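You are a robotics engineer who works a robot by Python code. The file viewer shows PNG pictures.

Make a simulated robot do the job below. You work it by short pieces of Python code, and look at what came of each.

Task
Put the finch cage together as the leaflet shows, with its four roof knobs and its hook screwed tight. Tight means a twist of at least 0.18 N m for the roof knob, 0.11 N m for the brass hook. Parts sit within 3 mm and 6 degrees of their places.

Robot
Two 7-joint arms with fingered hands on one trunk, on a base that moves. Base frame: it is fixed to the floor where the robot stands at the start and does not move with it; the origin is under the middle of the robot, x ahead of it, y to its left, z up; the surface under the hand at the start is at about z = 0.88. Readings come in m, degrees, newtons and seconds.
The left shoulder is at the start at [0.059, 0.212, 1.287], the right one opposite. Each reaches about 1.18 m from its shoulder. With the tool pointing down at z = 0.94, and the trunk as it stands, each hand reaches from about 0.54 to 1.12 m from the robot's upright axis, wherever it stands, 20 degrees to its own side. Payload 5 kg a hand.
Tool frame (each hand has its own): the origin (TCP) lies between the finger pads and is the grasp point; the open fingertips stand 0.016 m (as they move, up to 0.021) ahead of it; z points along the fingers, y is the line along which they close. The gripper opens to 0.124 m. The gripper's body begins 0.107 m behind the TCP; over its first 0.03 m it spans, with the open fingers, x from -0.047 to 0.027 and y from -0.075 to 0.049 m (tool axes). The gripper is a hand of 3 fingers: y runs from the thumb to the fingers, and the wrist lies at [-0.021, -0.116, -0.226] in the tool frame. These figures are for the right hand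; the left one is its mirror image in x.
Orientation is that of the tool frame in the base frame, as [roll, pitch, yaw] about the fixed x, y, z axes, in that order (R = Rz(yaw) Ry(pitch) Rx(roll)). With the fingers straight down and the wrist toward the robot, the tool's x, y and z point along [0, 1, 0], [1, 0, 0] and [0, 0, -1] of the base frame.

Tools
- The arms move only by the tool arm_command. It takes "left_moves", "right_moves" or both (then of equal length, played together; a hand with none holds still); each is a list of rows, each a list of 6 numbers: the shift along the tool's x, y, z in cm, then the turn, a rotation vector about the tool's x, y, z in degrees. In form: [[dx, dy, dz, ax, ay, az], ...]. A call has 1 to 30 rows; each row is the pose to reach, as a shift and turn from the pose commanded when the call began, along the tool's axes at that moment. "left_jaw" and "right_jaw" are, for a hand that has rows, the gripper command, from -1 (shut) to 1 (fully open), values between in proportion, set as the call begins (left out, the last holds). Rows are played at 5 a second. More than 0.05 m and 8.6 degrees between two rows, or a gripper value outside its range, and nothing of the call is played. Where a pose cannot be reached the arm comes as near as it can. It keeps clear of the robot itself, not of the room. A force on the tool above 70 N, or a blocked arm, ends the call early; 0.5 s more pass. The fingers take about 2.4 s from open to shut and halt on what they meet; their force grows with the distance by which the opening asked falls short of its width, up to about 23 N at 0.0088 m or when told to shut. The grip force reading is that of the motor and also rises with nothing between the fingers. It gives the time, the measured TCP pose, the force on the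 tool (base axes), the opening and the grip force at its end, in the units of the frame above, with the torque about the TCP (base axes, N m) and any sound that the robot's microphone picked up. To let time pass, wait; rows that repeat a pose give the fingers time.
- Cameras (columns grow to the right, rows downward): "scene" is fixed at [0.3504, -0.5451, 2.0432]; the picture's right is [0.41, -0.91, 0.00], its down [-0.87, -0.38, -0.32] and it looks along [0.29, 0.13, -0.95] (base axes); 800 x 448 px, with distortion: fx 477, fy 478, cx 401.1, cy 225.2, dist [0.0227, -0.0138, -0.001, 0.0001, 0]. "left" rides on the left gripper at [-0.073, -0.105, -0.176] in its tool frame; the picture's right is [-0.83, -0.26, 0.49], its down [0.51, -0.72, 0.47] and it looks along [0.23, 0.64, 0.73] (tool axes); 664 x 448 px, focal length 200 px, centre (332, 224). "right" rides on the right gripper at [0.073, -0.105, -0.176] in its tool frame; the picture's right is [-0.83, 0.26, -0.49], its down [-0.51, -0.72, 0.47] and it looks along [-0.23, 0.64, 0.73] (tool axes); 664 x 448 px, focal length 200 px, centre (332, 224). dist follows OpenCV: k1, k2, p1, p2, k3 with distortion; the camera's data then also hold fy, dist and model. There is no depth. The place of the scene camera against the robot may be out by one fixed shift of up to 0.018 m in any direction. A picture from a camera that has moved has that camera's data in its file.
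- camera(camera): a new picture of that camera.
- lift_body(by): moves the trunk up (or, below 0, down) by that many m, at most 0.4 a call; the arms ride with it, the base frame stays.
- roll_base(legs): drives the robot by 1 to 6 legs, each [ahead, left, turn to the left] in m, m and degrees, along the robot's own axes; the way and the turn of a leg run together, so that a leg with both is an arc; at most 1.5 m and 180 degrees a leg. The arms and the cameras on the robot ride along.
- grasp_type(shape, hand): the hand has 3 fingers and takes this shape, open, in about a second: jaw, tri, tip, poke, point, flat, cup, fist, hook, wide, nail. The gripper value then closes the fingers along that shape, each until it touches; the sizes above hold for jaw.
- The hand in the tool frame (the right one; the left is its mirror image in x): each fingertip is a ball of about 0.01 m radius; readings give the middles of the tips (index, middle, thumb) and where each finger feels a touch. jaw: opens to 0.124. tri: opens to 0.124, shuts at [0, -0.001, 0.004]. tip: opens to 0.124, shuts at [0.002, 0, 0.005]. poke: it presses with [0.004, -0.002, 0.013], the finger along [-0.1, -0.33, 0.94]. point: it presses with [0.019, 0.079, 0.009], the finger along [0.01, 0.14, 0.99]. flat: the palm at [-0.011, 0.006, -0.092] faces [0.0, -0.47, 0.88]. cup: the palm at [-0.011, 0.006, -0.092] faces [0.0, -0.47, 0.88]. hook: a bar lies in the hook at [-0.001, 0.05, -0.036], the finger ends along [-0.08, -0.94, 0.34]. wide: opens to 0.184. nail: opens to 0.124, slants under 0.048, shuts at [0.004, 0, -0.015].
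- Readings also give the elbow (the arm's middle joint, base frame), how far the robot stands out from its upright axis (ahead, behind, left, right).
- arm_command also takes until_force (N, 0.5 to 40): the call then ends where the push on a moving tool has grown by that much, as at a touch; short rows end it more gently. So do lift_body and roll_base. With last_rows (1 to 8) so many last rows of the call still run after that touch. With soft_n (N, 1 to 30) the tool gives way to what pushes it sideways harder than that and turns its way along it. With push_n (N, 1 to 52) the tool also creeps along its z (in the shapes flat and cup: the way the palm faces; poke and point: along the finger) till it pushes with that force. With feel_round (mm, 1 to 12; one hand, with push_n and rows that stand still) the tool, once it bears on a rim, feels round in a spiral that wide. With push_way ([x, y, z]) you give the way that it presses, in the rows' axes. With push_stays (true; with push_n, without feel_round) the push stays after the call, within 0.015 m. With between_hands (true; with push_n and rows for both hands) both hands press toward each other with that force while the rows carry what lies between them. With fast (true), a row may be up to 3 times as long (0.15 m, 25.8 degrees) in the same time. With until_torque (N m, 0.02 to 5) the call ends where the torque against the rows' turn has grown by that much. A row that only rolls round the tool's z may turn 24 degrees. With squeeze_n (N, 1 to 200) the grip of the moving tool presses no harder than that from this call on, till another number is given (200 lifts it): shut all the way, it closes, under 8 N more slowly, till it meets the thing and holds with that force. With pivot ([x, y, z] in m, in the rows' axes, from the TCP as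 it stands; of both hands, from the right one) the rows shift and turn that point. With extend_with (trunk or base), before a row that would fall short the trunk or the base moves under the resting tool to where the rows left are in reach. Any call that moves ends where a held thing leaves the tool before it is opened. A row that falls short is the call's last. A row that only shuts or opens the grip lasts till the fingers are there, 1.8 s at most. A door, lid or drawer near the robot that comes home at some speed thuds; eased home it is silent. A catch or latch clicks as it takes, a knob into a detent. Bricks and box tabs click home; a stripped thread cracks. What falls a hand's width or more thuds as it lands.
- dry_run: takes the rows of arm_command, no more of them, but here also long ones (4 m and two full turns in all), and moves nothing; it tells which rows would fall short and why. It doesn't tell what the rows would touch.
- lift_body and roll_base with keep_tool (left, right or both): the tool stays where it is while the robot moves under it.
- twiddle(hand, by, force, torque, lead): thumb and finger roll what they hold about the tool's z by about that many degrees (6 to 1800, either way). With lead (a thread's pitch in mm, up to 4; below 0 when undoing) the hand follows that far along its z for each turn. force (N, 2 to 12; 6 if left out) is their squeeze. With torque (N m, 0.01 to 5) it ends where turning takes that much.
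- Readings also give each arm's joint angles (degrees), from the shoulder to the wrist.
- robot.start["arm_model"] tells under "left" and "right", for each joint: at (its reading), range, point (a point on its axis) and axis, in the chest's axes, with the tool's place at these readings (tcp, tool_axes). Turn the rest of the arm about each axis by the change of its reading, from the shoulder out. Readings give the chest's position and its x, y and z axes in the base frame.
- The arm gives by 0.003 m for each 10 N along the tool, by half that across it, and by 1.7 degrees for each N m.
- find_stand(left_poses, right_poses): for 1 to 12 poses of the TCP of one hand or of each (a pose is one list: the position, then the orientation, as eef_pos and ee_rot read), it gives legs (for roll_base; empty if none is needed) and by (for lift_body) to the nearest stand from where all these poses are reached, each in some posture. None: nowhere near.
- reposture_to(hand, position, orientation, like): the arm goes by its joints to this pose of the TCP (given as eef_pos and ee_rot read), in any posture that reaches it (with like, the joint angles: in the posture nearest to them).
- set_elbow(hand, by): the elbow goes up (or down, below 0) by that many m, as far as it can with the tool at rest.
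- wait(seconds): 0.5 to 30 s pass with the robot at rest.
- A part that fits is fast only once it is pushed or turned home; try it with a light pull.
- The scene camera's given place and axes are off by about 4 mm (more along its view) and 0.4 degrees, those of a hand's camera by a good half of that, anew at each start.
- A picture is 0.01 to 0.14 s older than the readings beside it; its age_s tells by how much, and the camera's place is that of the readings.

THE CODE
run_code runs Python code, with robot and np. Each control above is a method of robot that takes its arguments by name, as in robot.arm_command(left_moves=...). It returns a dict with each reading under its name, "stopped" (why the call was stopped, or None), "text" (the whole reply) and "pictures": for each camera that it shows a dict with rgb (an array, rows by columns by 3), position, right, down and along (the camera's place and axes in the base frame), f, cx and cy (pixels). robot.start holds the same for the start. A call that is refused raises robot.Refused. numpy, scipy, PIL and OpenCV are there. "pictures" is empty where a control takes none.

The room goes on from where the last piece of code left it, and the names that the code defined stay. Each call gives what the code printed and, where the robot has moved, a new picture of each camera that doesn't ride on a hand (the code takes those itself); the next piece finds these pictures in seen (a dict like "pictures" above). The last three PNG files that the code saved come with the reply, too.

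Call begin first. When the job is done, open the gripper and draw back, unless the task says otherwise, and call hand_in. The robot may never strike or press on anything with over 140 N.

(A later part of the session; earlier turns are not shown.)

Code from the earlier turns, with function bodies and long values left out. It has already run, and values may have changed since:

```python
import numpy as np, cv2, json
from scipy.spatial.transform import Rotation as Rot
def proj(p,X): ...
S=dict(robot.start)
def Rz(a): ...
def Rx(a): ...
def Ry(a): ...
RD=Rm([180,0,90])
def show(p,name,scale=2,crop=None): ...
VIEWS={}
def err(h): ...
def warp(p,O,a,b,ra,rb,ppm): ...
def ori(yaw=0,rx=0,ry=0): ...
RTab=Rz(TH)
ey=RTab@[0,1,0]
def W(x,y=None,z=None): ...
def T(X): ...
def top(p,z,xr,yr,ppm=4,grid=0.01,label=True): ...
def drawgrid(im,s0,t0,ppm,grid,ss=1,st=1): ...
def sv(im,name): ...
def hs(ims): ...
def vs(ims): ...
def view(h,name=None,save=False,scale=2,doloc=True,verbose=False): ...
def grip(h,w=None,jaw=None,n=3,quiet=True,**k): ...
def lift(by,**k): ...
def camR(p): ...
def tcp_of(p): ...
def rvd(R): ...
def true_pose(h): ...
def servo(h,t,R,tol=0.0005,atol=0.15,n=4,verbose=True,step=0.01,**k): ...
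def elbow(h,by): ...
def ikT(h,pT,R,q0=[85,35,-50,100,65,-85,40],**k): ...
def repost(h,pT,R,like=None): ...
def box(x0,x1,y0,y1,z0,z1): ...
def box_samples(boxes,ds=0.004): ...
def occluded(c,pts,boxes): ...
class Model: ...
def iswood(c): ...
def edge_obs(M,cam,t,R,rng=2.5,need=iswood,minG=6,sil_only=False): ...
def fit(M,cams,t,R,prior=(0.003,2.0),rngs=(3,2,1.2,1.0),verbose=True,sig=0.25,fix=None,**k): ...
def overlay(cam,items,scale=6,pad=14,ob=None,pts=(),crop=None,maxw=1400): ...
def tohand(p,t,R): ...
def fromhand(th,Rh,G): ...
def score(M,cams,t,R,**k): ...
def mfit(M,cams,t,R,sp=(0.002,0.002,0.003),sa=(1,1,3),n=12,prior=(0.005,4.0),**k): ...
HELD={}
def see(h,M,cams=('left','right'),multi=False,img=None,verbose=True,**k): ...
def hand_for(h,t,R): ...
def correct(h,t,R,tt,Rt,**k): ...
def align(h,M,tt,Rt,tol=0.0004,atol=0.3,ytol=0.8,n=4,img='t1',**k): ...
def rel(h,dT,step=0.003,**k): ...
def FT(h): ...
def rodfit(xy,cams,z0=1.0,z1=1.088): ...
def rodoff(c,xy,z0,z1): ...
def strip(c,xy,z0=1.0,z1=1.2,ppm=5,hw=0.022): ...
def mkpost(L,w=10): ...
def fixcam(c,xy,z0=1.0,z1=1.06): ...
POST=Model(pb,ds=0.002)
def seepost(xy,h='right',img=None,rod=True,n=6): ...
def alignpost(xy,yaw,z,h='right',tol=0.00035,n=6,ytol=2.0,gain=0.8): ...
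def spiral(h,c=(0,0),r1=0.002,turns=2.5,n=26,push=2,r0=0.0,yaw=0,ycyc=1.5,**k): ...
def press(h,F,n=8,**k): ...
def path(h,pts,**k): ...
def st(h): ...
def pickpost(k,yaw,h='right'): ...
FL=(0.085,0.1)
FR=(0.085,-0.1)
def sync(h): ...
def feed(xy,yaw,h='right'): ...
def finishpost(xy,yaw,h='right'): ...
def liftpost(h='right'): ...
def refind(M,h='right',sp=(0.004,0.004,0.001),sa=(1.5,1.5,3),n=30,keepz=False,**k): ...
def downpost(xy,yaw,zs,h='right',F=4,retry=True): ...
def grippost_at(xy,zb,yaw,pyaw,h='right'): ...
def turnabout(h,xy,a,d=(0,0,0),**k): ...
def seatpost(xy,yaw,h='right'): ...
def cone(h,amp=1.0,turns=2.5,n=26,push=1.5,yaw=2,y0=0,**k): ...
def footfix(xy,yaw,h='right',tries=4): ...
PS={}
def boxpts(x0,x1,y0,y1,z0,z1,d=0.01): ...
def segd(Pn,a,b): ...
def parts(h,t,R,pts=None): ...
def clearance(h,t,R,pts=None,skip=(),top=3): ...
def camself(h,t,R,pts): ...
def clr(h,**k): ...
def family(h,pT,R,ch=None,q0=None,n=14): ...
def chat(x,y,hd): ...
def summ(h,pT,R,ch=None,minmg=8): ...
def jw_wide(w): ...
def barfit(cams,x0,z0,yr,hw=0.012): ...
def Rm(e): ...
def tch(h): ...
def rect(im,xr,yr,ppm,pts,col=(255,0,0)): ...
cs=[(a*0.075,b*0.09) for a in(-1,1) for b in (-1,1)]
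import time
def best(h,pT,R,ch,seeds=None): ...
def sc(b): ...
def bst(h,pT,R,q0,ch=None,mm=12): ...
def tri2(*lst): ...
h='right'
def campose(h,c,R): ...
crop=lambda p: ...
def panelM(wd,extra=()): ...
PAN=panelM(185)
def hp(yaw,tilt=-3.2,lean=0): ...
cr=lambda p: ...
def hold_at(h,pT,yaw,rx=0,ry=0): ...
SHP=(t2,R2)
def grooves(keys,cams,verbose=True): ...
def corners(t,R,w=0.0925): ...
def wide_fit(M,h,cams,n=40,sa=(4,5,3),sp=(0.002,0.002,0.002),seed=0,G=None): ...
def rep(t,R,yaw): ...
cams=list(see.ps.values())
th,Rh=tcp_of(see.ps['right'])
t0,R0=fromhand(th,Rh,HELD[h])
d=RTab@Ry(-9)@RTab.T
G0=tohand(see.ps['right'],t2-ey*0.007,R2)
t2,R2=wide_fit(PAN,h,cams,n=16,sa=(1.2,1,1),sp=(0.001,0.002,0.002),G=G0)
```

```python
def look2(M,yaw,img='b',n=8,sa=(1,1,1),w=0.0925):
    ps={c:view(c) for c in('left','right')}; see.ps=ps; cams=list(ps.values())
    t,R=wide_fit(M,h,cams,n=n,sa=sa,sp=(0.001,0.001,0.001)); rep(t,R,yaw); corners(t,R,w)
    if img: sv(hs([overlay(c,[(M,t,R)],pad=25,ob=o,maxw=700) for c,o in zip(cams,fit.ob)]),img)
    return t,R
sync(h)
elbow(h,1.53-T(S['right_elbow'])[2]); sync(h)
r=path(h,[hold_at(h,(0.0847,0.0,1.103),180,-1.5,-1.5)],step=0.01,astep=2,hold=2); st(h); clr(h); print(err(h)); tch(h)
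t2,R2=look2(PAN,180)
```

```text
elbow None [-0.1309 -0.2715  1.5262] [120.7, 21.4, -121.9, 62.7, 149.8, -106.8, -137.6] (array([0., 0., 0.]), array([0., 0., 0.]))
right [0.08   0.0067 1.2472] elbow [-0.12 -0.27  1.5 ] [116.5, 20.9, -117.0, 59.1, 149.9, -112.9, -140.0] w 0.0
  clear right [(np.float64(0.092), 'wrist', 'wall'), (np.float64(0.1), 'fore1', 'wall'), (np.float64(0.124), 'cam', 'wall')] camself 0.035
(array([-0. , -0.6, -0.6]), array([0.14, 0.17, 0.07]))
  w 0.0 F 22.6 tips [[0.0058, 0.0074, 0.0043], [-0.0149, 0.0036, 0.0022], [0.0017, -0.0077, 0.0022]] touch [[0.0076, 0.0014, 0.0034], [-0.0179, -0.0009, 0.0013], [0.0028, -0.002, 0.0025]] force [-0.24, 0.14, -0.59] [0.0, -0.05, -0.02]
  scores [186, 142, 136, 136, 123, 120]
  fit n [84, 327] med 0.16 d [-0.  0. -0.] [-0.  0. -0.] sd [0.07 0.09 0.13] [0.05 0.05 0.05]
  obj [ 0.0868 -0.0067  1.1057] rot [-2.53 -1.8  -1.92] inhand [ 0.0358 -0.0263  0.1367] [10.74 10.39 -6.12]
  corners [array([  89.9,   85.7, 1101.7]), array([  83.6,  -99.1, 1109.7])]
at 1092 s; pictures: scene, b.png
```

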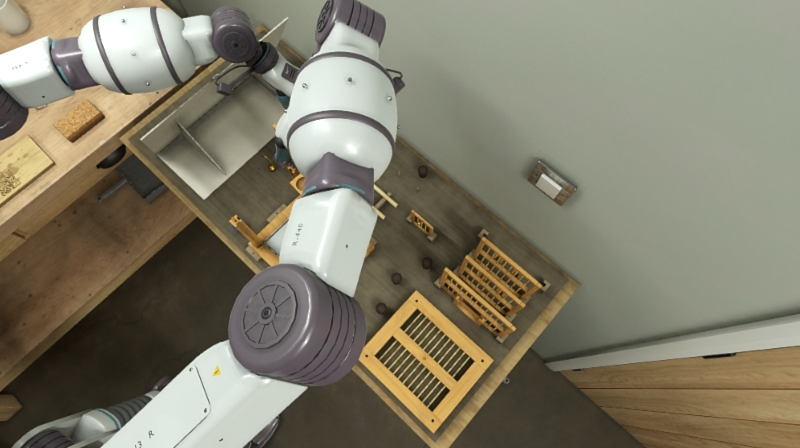

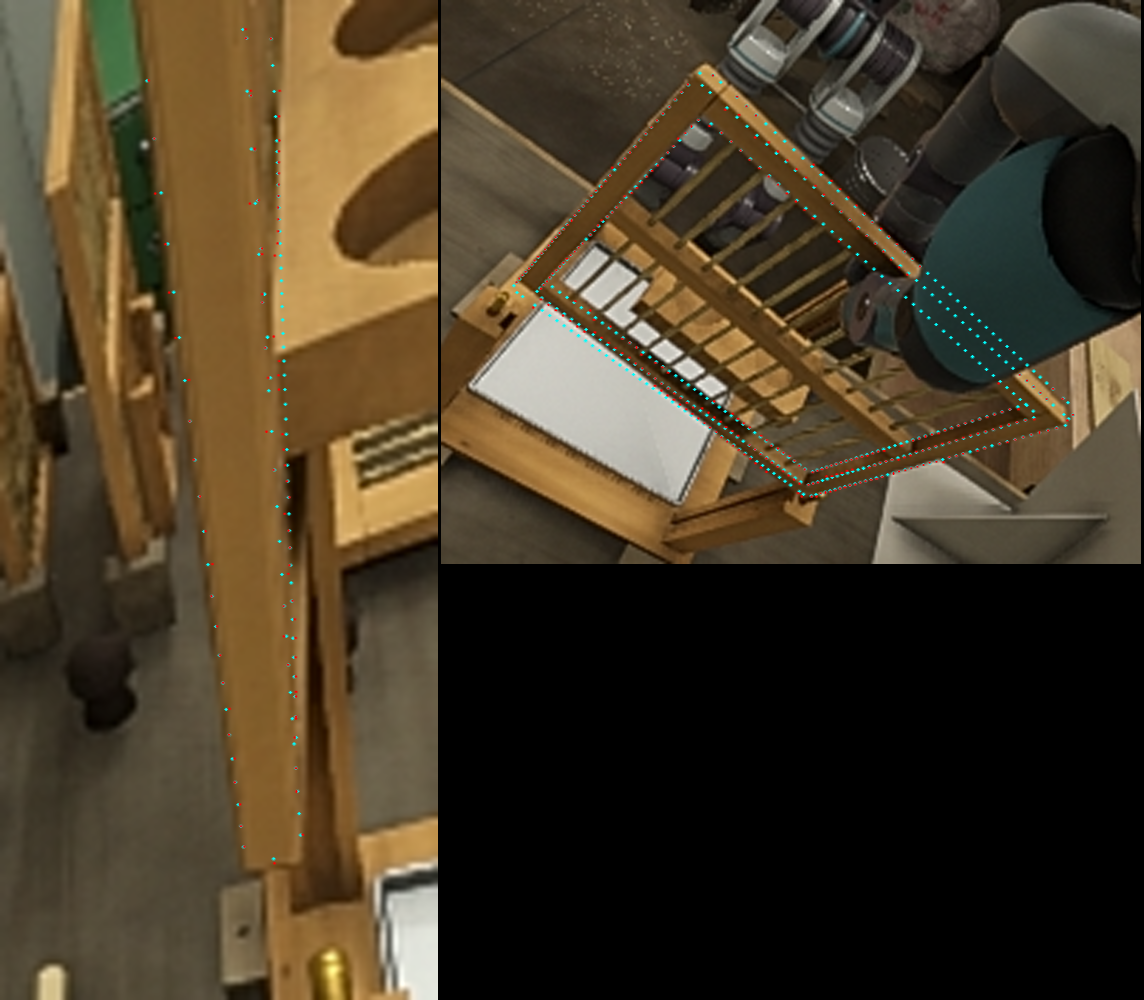

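```python
p=VIEWS['shelfL']; t,R=SHP
a=warp(p,t+R[:,0]*0.0435,-R[:,1]*-1,-R[:,2],(-0.07,0.07),(-0.06,0.0),5).copy(); drawgrid(a,-0.07,-0.06,5,0.01)
ims=[a]
for z in(0.034,0.038,0.042):
    b=warp(p,t+R[:,2]*z,R[:,1],R[:,0],(-0.07,0.07),(-0.01,0.06),5).copy(); drawgrid(b,-0.07,-0.01,5,0.01); ims.append(b)
sv(vs([hs(ims[:2]),hs(ims[2:])]),'a')
for pT in((0.138,0,1.057),(0.138,0,1.2),(0.0,0,1.08)):
    print(pT,bst('right',pT,hp(180,-3.2),[135,35,-125,85,150,-80,-100],mm=2),bst('right',pT,hp(183,-9,-10),[135,35,-125,85,150,-80,-100],mm=2))
```

```text
(0.138, 0, 1.057) (1.43, 4, 3, 0.06, 0.052, ('wrist', 'wall')) (1.4, 2, 5, 0.072, 0.029, ('wrist', 'wall'))
(0.138, 0, 1.2) (1.49, 3, 6, 0.045, 0.052, ('wrist', 'wall')) None
(0.0, 0, 1.08) (1.51, 11, 3, 0.043, 0.112, ('palm', 'postNL')) (1.49, 9, 5, 0.057, 0.114, ('palm', 'postNR'))
at 1092 s; pictures: a.png
```

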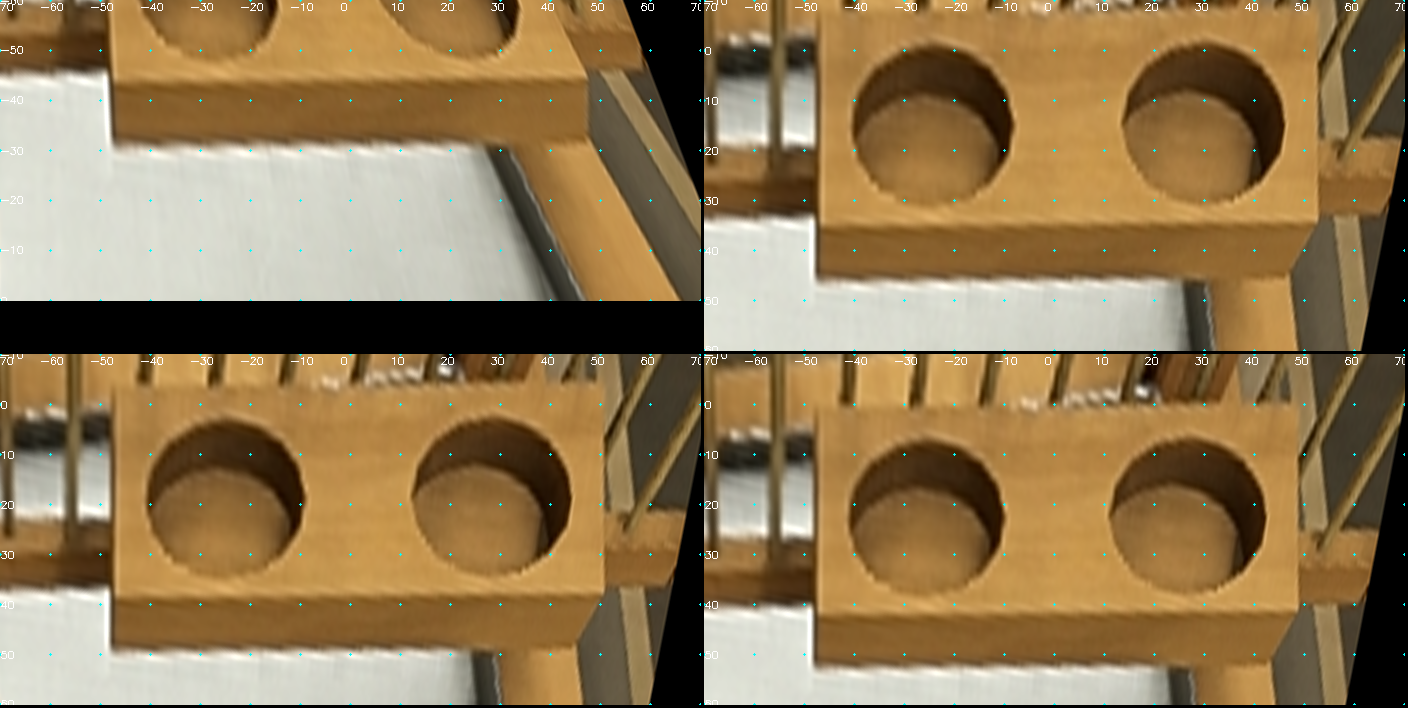

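```python
r=path(h,[hold_at(h,(0.01,0.0,1.105),180,0,0)],step=0.015,astep=3,hold=0); st(h)
r=path(h,[hold_at(h,(0.01,0.0,0.932),180,0,0)],step=0.02,astep=3,hold=2); st(h); clr(h); tch(h)
t2,R2=look2(PAN,180,n=20,sa=(2.5,2.5,2))
```

```text
right [0.0066 0.0066 1.2483] elbow [-0.14 -0.32  1.52] [119.4, 27.6, -116.1, 75.9, 152.6, -106.1, -135.8] w 0.0
right [0.0043 0.0092 1.0768] elbow [-0.11 -0.31  1.42] [106.1, 27.3, -115.7, 75.4, 143.1, -97.7, -140.2] w 0.0
  clear right [(0.112, 'cam', 'postFR'), (0.115, 'palm', 'postFR'), (0.119, 'palm', 'postFL')] camself 0.042
  w 0.0 F 23.3 tips [[0.0077, 0.0057, 0.0046], [-0.0151, 0.0059, 0.0044], [0.005, -0.006, 0.0022]] touch [[0.0108, 0.0026, 0.0022], [-0.017, -0.0011, 0.0033], [0.0019, -0.0002, 0.0019]] force [0.0, -0.17, -1.53] [-0.02, 0.0, 0.03]
  scores [168, 167, 163, 161, 142, 132]
  fit n [198, 186] med 0.16 d [ 0.1 -0.1 -0.1] [-0.05 -0.   -0.03] sd [0.08 0.17 0.13] [0.06 0.02 0.04]
  obj [ 0.0085 -0.0077  0.9317] rot [-3.78 -0.65 -0.73] inhand [ 0.0457 -0.0266  0.1359] [14.46 10.98 -6.98]
  corners [array([  9.7,  84.6, 925.7]), array([   7.4, -100. ,  937.8])]
at 1096 s; pictures: scene, b.png
```

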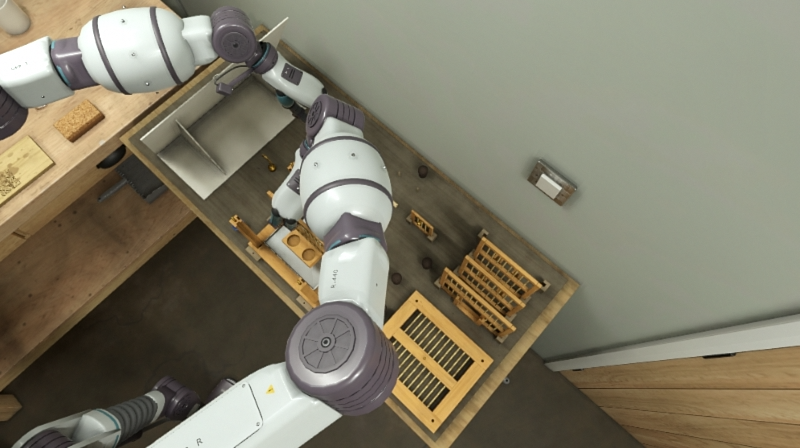

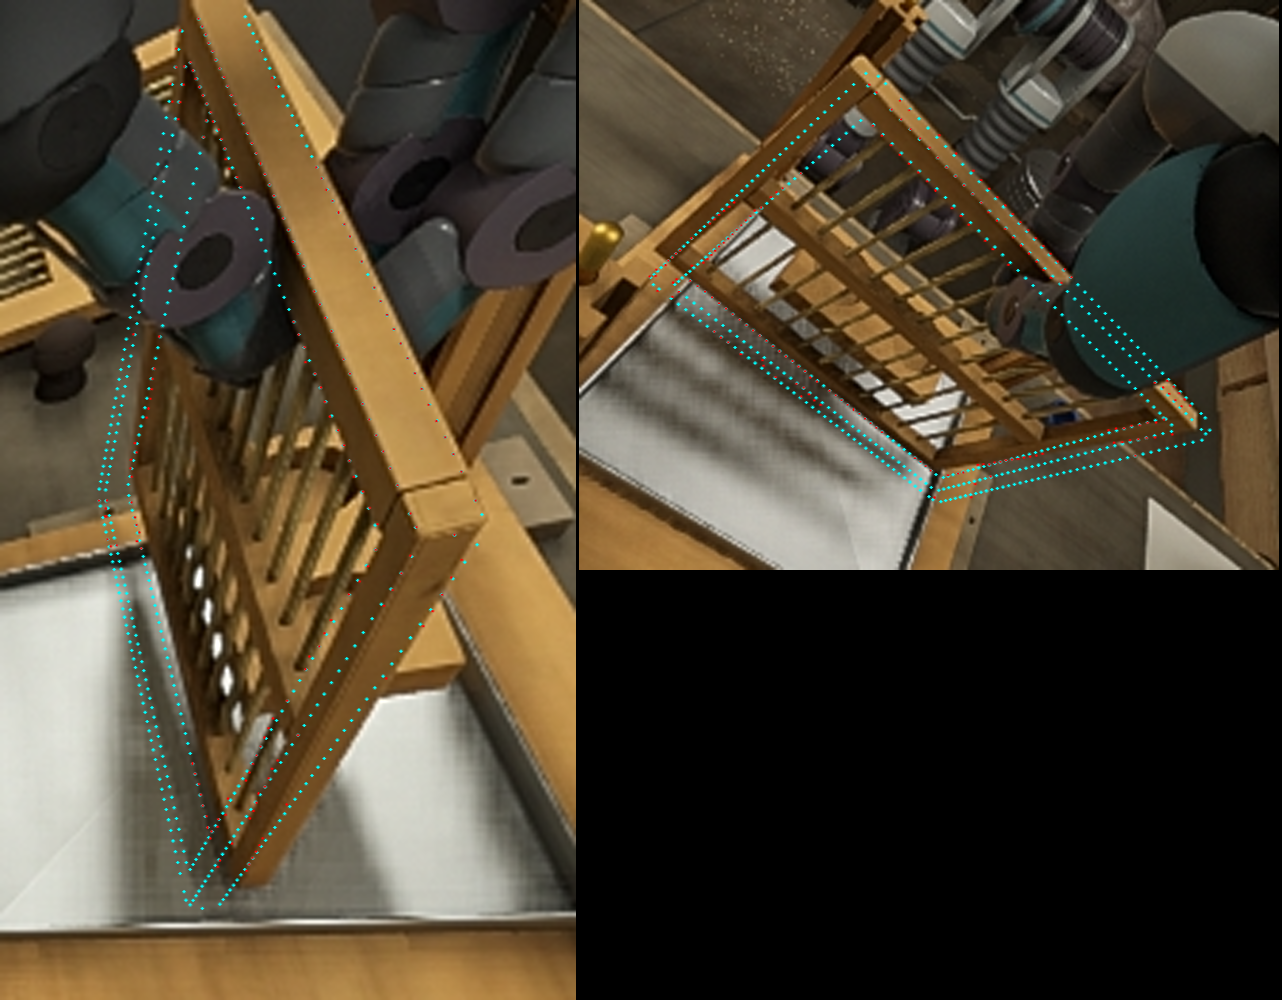

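```python
p=VIEWS['shelfL']; t,R=SHP
a=warp(p,t+R[:,0]*0.0035,R[:,1],-R[:,2],(-0.1,0.1),(-0.17,0.005),4).copy(); drawgrid(a,-0.1,-0.17,4,0.01); sv(a,'a')
```

```text
at 1096 s; pictures: a.png
```

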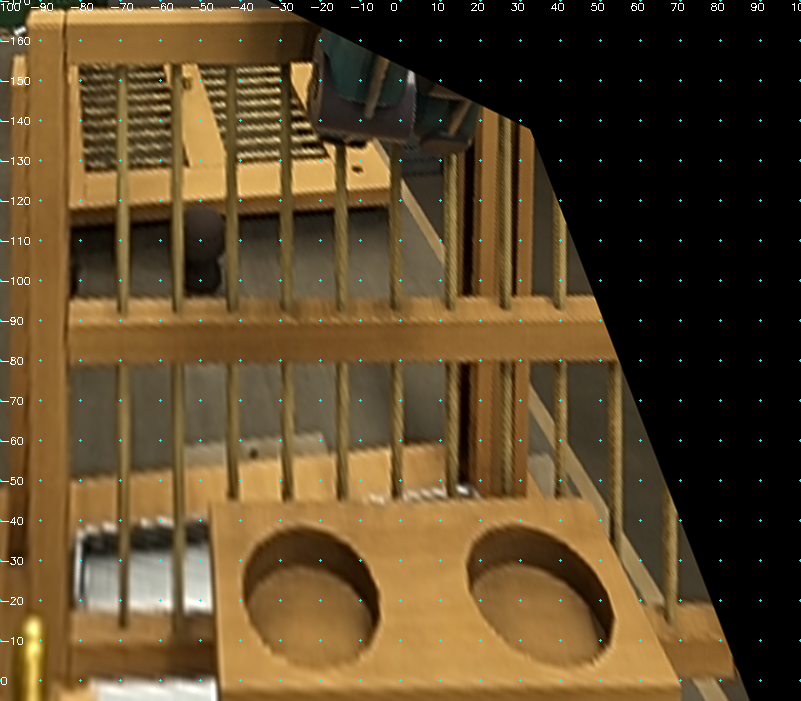

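```python
from scipy.ndimage import gaussian_filter
def frameB(wd,mid=(80,90)):
    w=wd/2; return [box(-3.5,3.5,-w,-w+9,0,165),box(-3.5,3.5,w-9,w,0,165),box(-3.5,3.5,-w+9,w-9,155,165),box(-3.5,3.5,-w+9,w-9,0,10)]+([box(-3.5,3.5,-w+9,w-9,*mid)] if mid else [])
BACK=Model(frameB(185)+[box(3.5,43.5,-47.5,47.5,31.5,44.5)],ds=0.004)
def cem(M,cams,t0,R0,piv,sp=(0.003,0.003,0.003),sa=(4,4,3),N=400,its=(3,3,2.5,2,2,1.5,1.5,1,1,0.8),seed=0):
    rng=np.random.default_rng(seed); mu=np.zeros(6); C=np.diag(np.r_[sp,np.radians(sa)]**2)
    def ps(x):
        d=Rot.from_rotvec(x[:,3:]@R0.T).as_matrix(); return piv+np.einsum('nij,j->ni',d,t0-piv)+x[:,:3]@R0.T,d@R0
    GM={}
    for sg in its:
        t,R=[a[0] for a in ps(mu[None])]; X=rng.multivariate_normal(mu,C,N); X[0]=mu; ts,Rs=ps(X); s=np.zeros(N)
        for ci,c in enumerate(cams):
            if (ci,sg) not in GM:
                im=c['rgb'].astype(np.float32); gx=cv2.Sobel(im,cv2.CV_32F,1,0,scale=1/8); gy=cv2.Sobel(im,cv2.CV_32F,0,1,scale=1/8)
                a,b,cc=(gx*gx).sum(2),(gy*gy).sum(2),(gx*gy).sum(2); m=a+b+1e-3; wv=np.minimum(np.sqrt(m)/14,1)
                GM[ci,sg]=[gaussian_filter(z*wv/m,sg) for z in(a-b,2*cc)]
            m,f=M.vis(c,t,R); m&=f.min(1)<0; idx=np.where(m)[0]
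            if len(idx)<5: continue
            P=M.p[idx]; X0=P@R.T+t; tg=proj(c,X0+M.d[idx]@R.T*1e-3)-proj(c,X0); L=np.linalg.norm(tg,axis=1); tg/=L[:,None]; c2=tg[:,1]**2-tg[:,0]**2; s2=-2*tg[:,0]*tg[:,1]
            uv=proj(c,(np.einsum('nij,kj->nki',Rs,P)+ts[:,None]).reshape(-1,3)).reshape(N,-1,2)-0.5
            A,B=[cv2.remap(z,uv[...,0].astype(np.float32),uv[...,1].astype(np.float32),cv2.INTER_LINEAR) for z in GM[ci,sg]]
            s+=((A*c2+B*s2)*np.minimum(L,1.2)).sum(1)
        e=X[np.argsort(-s)[:N//14]]; mu=e.mean(0); C=np.cov(e.T)*1.2+C*0.1
    return [a[0] for a in ps(mu[None])]
def find(M,cams,t0,R0,piv,n=4,verbose=True,**k):
    res=[]
    for i in range(n+1):
        t,R=(t0,R0) if i==n else cem(M,cams,t0,R0,piv,seed=i,**k)
        t,R=fit(M,cams,t,R,prior=(0.004,2.0),rngs=(2,1.5,1.0),verbose=False); res.append((score(M,cams,t,R),t,R))
    if verbose: print('  scores',[round(x[0]) for x in res],end='')
    b=max(res,key=lambda x:x[0]); return fit(M,cams,b[1],b[2],prior=(0.004,2),rngs=(1.2,1.0),verbose=verbose)
def look2(M,yaw,img='b',w=0.0925,new=True,hh=None,cams=('left','right'),**k):
    hh=hh or h
    if new: see.ps={c:view(c) for c in cams}
    cl=list(see.ps.values()); th,Rh=tcp_of(see.ps[hh])
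    t,R=find(M,cl,*fromhand(th,Rh,HELD[hh]),th,**k); HELD[hh]=tohand(see.ps[hh],t,R)
    print('  obj',T(t),'rot',np.round(rvd(RTab.T@R@Rz(-yaw)),2),'inhand',HELD[hh][0],np.round(rvd(RD@HELD[hh][1]),2)); corners(t,R,w)
    if img: sv(hs([overlay(c,[(M,t,R)],pad=25,ob=o,maxw=700) for c,o in zip(cl,fit.ob)]),img)
    return t,R
t0=time.time(); t2,R2=look2(BACK,180,new=False); print(time.time()-t0)
```

```text
scores [554, 554, 554, 554, 229]  fit n [518, 535] med 0.16 d [-0. -0.  0.] [ 0. -0.  0.] sd [0.03 0.06 0.07] [0.03 0.01 0.02]
  obj [-0.0038 -0.0155  0.9318] rot [-5.19  3.48 -0.25] inhand [ 0.0523 -0.0136  0.1368] [15.67  6.75 -7.01]
  corners [array([ -3.7,  76.6, 923.4]), array([  -3.9, -107.7,  940.1])]
7.430840730667114
at 1096 s; pictures: b.png
```

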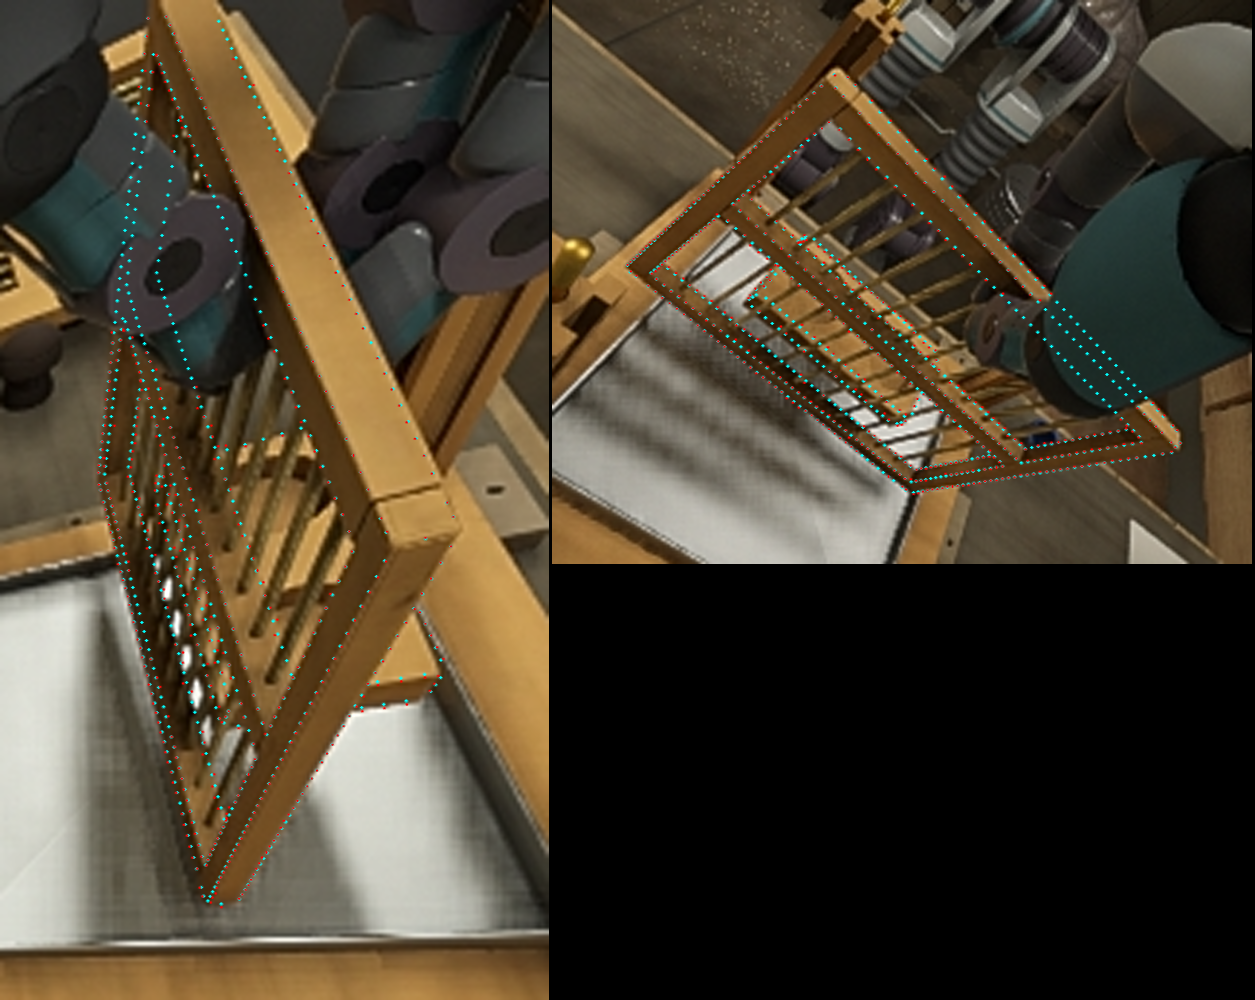

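```python
r=rel(h,(-0.003,0.002,-0.022),step=0.003,until_force=2.0,quiet=True); st(h); tch(h)
t2,R2=look2(BACK,180,n=2)
```

```text
t=1098.4 stop=stopped in row 8 (right hand): the force on the tool changed by as much as was asked; the commanded pose now lies on the row's line, as far along as the tool got pos=[0.5554, -0.1914, 1.056] rot=[170.0, 11.2, -103.4] F=[-0.1, 1.1, 1.0] T=[-0.01, -0.02, 0.03] w=0.0 gf=22.9
   > right_touch: [[0.0054, -0.0019, 0.0003], [-0.0168, 0.0041, 0.0023], [-0.0067, -0.0012, 0.0012]]
   > right joints allow a turn about the tool's z of: [130.0, -50.0]
   > stopped in row 8 (right hand): the force on the tool changed by as much as was asked; the commanded pose now lies on the row's line, as far along as the tool got
   err [-0.5  0.2  2.4] [ 0.    0.08 -0.08]
right [0.0035 0.0099 1.056 ] elbow [-0.11 -0.32  1.41] [104.6, 27.0, -116.1, 75.0, 142.3, -96.6, -140.9] w 0.0
  w 0.0 F 22.9 tips [[0.0077, 0.0004, 0.0021], [-0.0168, 0.009, 0.0055], [-0.0093, -0.0054, 0.0011]] touch [[0.0054, -0.0019, 0.0003], [-0.0168, 0.0041, 0.0023], [-0.0067, -0.0012, 0.0012]] force None [-0.01, -0.02, 0.03]
  scores [183, 149, 144]  fit n [347, 349] med 0.33 d [-0.  -0.   0.1] [-0.04  0.07 -0.04] sd [0.08 0.11 0.14] [0.05 0.04 0.05]
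  obj [ 0.0175 -0.0195  0.9183] rot [-5.09 -4.51 12.26] inhand [ 0.0576 -0.0349  0.1254] [17.05 13.45  6.17]
  corners [array([ -1.8,  70.5, 909.4]), array([  36.8, -109.6,  927.2])]
at 1098 s; pictures: scene, b.png
```

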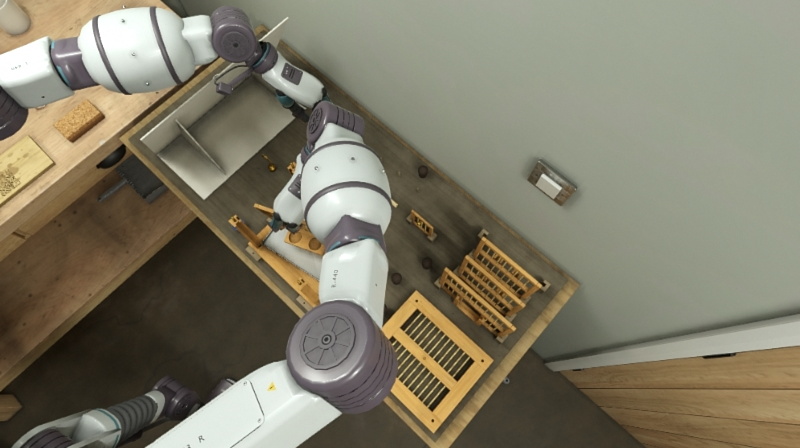

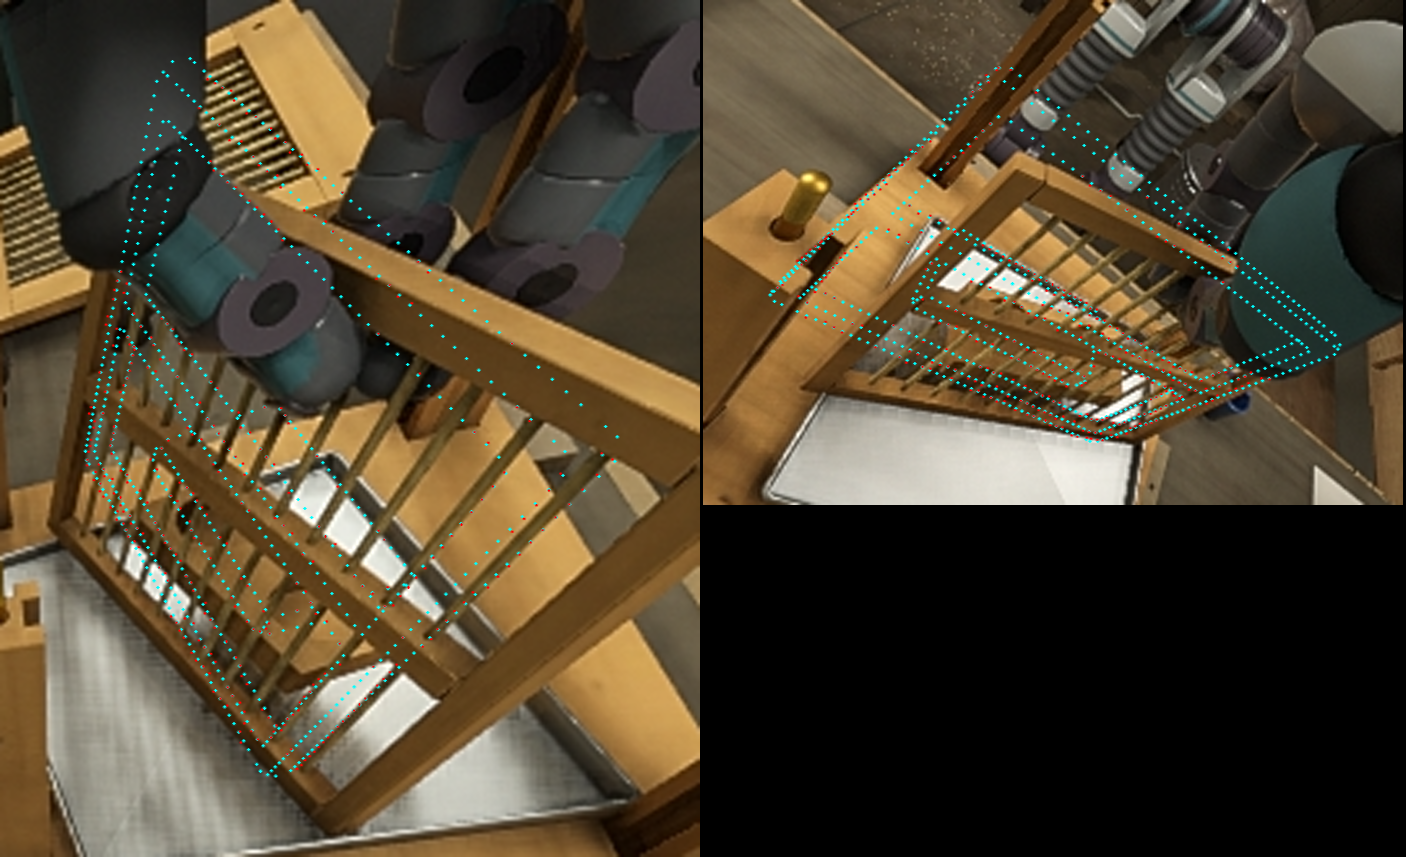

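```python
cl=list(see.ps.values())
t2,R2=find(BACK,cl,W(0.015,-0.005,0.914),RTab@Rx(-3)@Ry(-4)@Rz(205),W(0,0,1.05),n=4,sa=(4,5,6),sp=(0.005,0.005,0.003)); HELD[h]=tohand(see.ps[h],t2,R2)
print(T(t2),Rot.from_matrix(RTab.T@R2).as_euler('xyz',degrees=True)); corners(t2,R2); print('top',T(t2+R2@[0,0,0.16]))
sv(hs([overlay(c,[(BACK,t2,R2)],pad=25,ob=o,maxw=700) for c,o in zip(cl,fit.ob)]),'b')
xr=(-0.11,0.11); yr=(-0.12,0.12)
sv(hs([rect(top(c,0.9185,xr,yr,ppm=3.5),xr,yr,3.5,cs) for c in cl]),'a')
```

```text
scores [590, 590, 590, 590, 230]  fit n [533, 542] med 0.18 d [ 0. -0. -0.] [-0. -0. -0.] sd [0.04 0.06 0.06] [0.03 0.02 0.02]
[0.0215 0.0111 0.9148] [   2.345     6.6143 -157.4969]
  corners [array([-13.5,  96.6, 911.1]), array([ 56.4, -74.5, 918.6])]
top [0.0019 0.0101 1.0736]
at 1098 s; pictures: b.png, a.png
```

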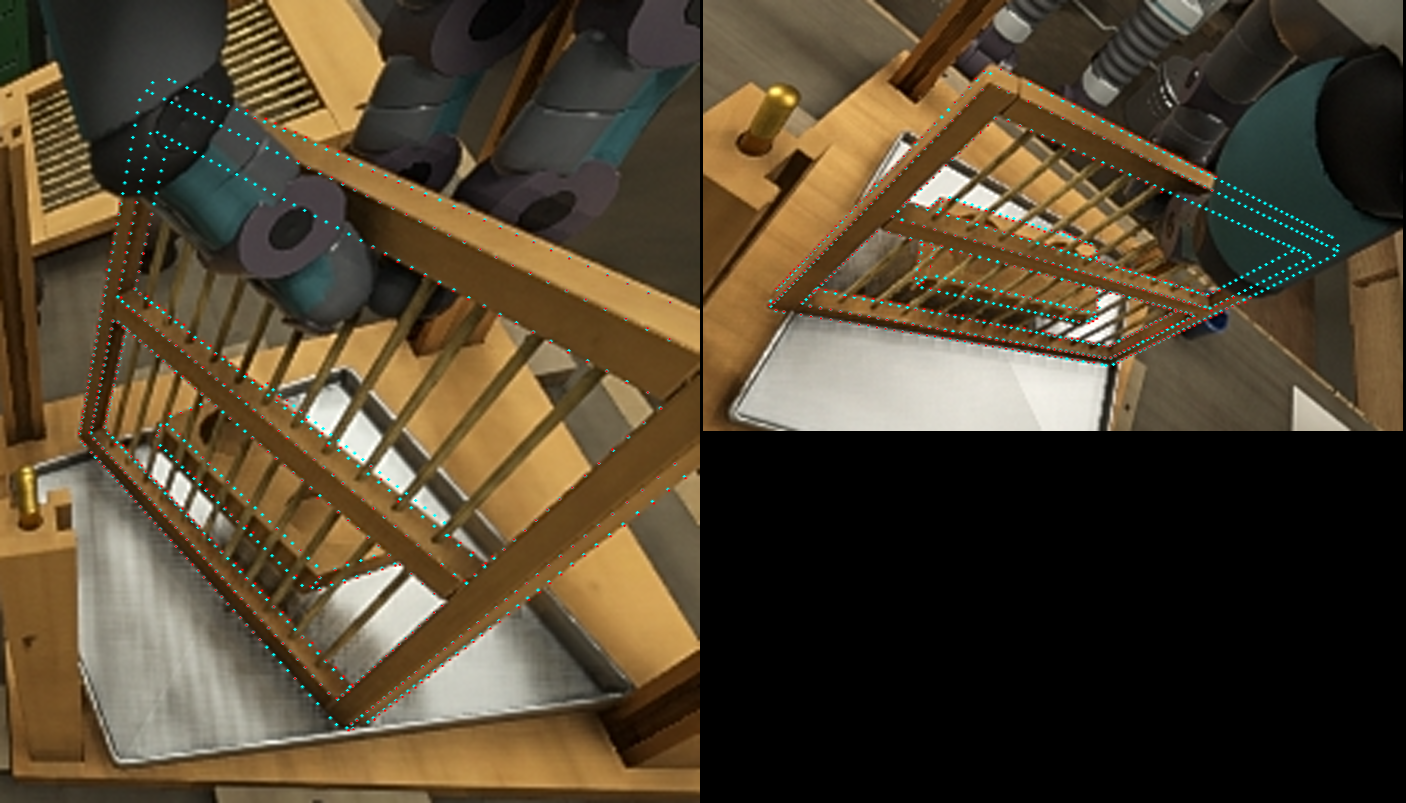

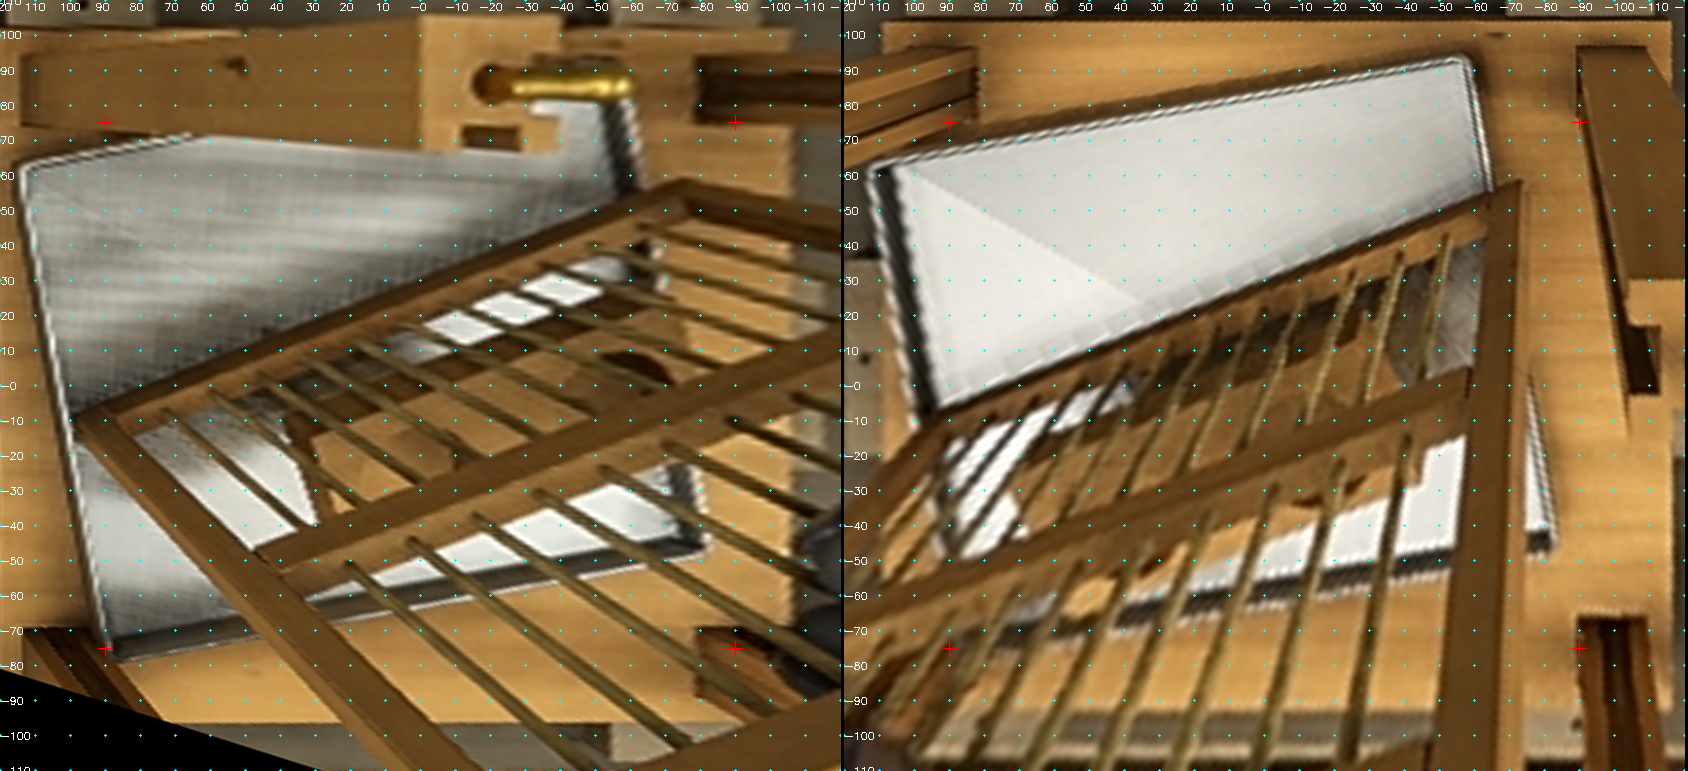

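```python
sync(h)
r=grip(h,w=0.014,n=4); tch(h); st(h)
see.ps={c:view(c) for c in('left','right')}; cl=list(see.ps.values())
t2,R2=find(BACK,cl,t2,R2,t2,n=2,sa=(2,4,4),sp=(0.003,0.003,0.002))
print(T(t2),Rot.from_matrix(RTab.T@R2).as_euler('xyz',degrees=True)); corners(t2,R2); print('rail',T(t2+R2@[0,0,0.16]))
sv(hs([overlay(c,[(BACK,t2,R2)],pad=25,ob=o,maxw=700) for c,o in zip(cl,fit.ob)]),'b')
def ghand(t,R,zc=0.1585,tilt=-3.2,lean=0,off=0.002):
    Rh=R@Rx(lean)@Ry(tilt)@RD; return T(t+R@[0,off,zc]-Rh@[0,0,0.004]),Rh
a,b=ghand(t2,RTab@Rz(Rot.from_matrix(RTab.T@R2).as_euler('xyz',degrees=True)[2])); print(a,bst('right',a,b,[110,30,-120,80,145,-95,-140],mm=3))
```

```text
w 0.0143 F 0.1 tips [[0.0077, 0.0158, 0.0048], [-0.0159, 0.0171, 0.0051], [-0.0006, -0.018, 0.003]] touch None force [-0.06, -0.08, 0.53] [0.02, 0.0, 0.0]
right [0.0036 0.0099 1.0556] elbow [-0.11 -0.32  1.41] [104.5, 27.0, -116.1, 75.0, 142.3, -96.6, -140.9] w 0.0143
  scores [585, 585, 439]  fit n [579, 512] med 0.17 d [ 0.  0. -0.] [0. 0. 0.] sd [0.04 0.05 0.06] [0.02 0.02 0.02]
[0.0222 0.0109 0.9149] [   2.3924    8.4833 -157.8729]
  corners [array([-12.1,  96.8, 911.1]), array([ 56.5, -74.9, 918.7])]
rail [-0.0021  0.0082  1.073 ]
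[0.0232 0.0092 1.0774] (1.53, 4, 3, 0.074, 0.106, ('palm', 'postFL'))
at 1100 s; pictures: scene, b.png
```

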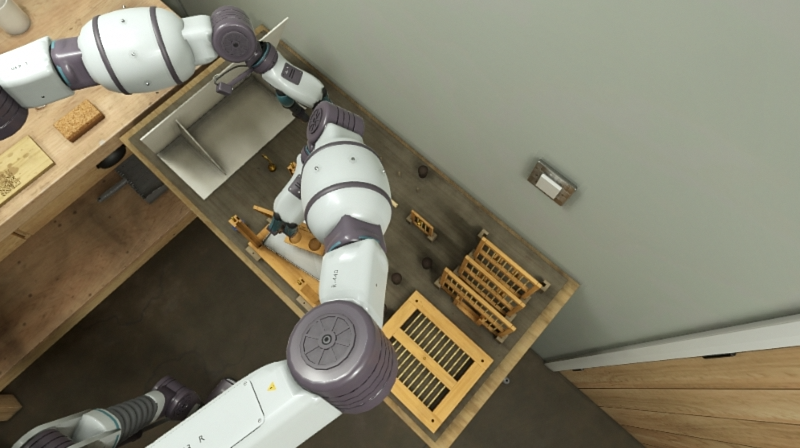

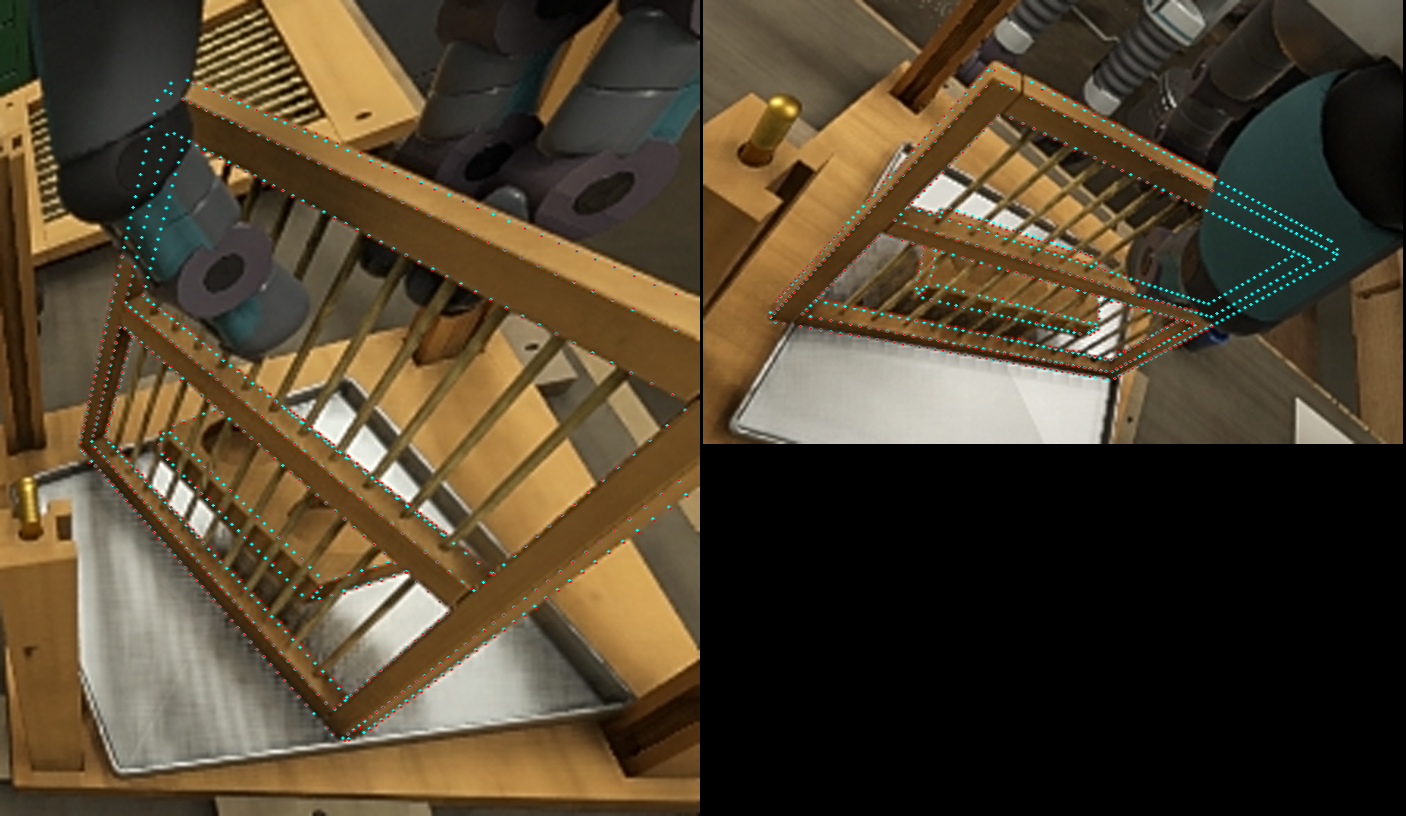

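```python
Rp=RTab@Rz(202.1)@Rx(2.4)
a,b=ghand(t2,Rp,zc=0.147,lean=-4); b=Rz(-3)@b; print(a,bst('right',a,b,[110,30,-120,80,145,-95,-140],mm=3))
r=path(h,[(a,b)],step=0.004,astep=2,until_force=3); st(h); tch(h); print(err(h))
def relook(M,t,R,piv,img='b',n=2,cams=('left','right'),w=0.0925,**k):
    see.ps={c:view(c) for c in cams}; cl=list(see.ps.values())
    t,R=find(M,cl,t,R,piv,n=n,**k)
    print('  obj',T(t),Rot.from_matrix(RTab.T@R).as_euler('xyz',degrees=True).round(2)); corners(t,R,w)
    if h in see.ps: G=tohand(see.ps[h],t,R); print('  top centre in tool',G[0]+G[1]@[0,0,0.165],np.round(rvd(RD@G[1]),2)); HELD[h]=G
    if img: sv(hs([overlay(c,[(M,t,R)],pad=25,ob=o,maxw=700) for c,o in zip(cl,fit.ob)]),img)
    return t,R
t2,R2=relook(BACK,t2,Rp@Ry(2),t2,sa=(2,4,4),sp=(0.003,0.003,0.002))
```

```text
[0.0209 0.0148 1.0659] (1.52, 6, 3, 0.071, 0.097, ('palm', 'postFL'))
right [0.0202 0.0154 1.0642] elbow [-0.11 -0.27  1.44] [108.1, 21.1, -118.8, 75.4, 132.2, -99.9, -144.2] w 0.0143
  w 0.0143 F 0.1 tips [[0.0077, 0.0158, 0.0048], [-0.0159, 0.0171, 0.0051], [-0.0006, -0.018, 0.003]] touch None force [-0.08, -0.31, -0.19] [0.02, -0.02, -0.03]
(array([-0.5,  0.9, -1.7]), array([0.3 , 0.1 , 0.28]))
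  scores [540, 541, 541]  fit n [516, 448] med 0.17 d [0. 0. 0.] [ 0. -0.  0.] sd [0.04 0.05 0.1 ] [0.02 0.03 0.02]
  obj [0.0221 0.0112 0.9146] [   2.25    1.97 -158.07]
  corners [array([-12.3,  96.9, 911. ]), array([ 56.5, -74.6, 918.3])]
  top centre in tool [-0.0014  0.0063 -0.0135] [4.23 5.22 2.42]
at 1103 s; pictures: scene, b.png
```

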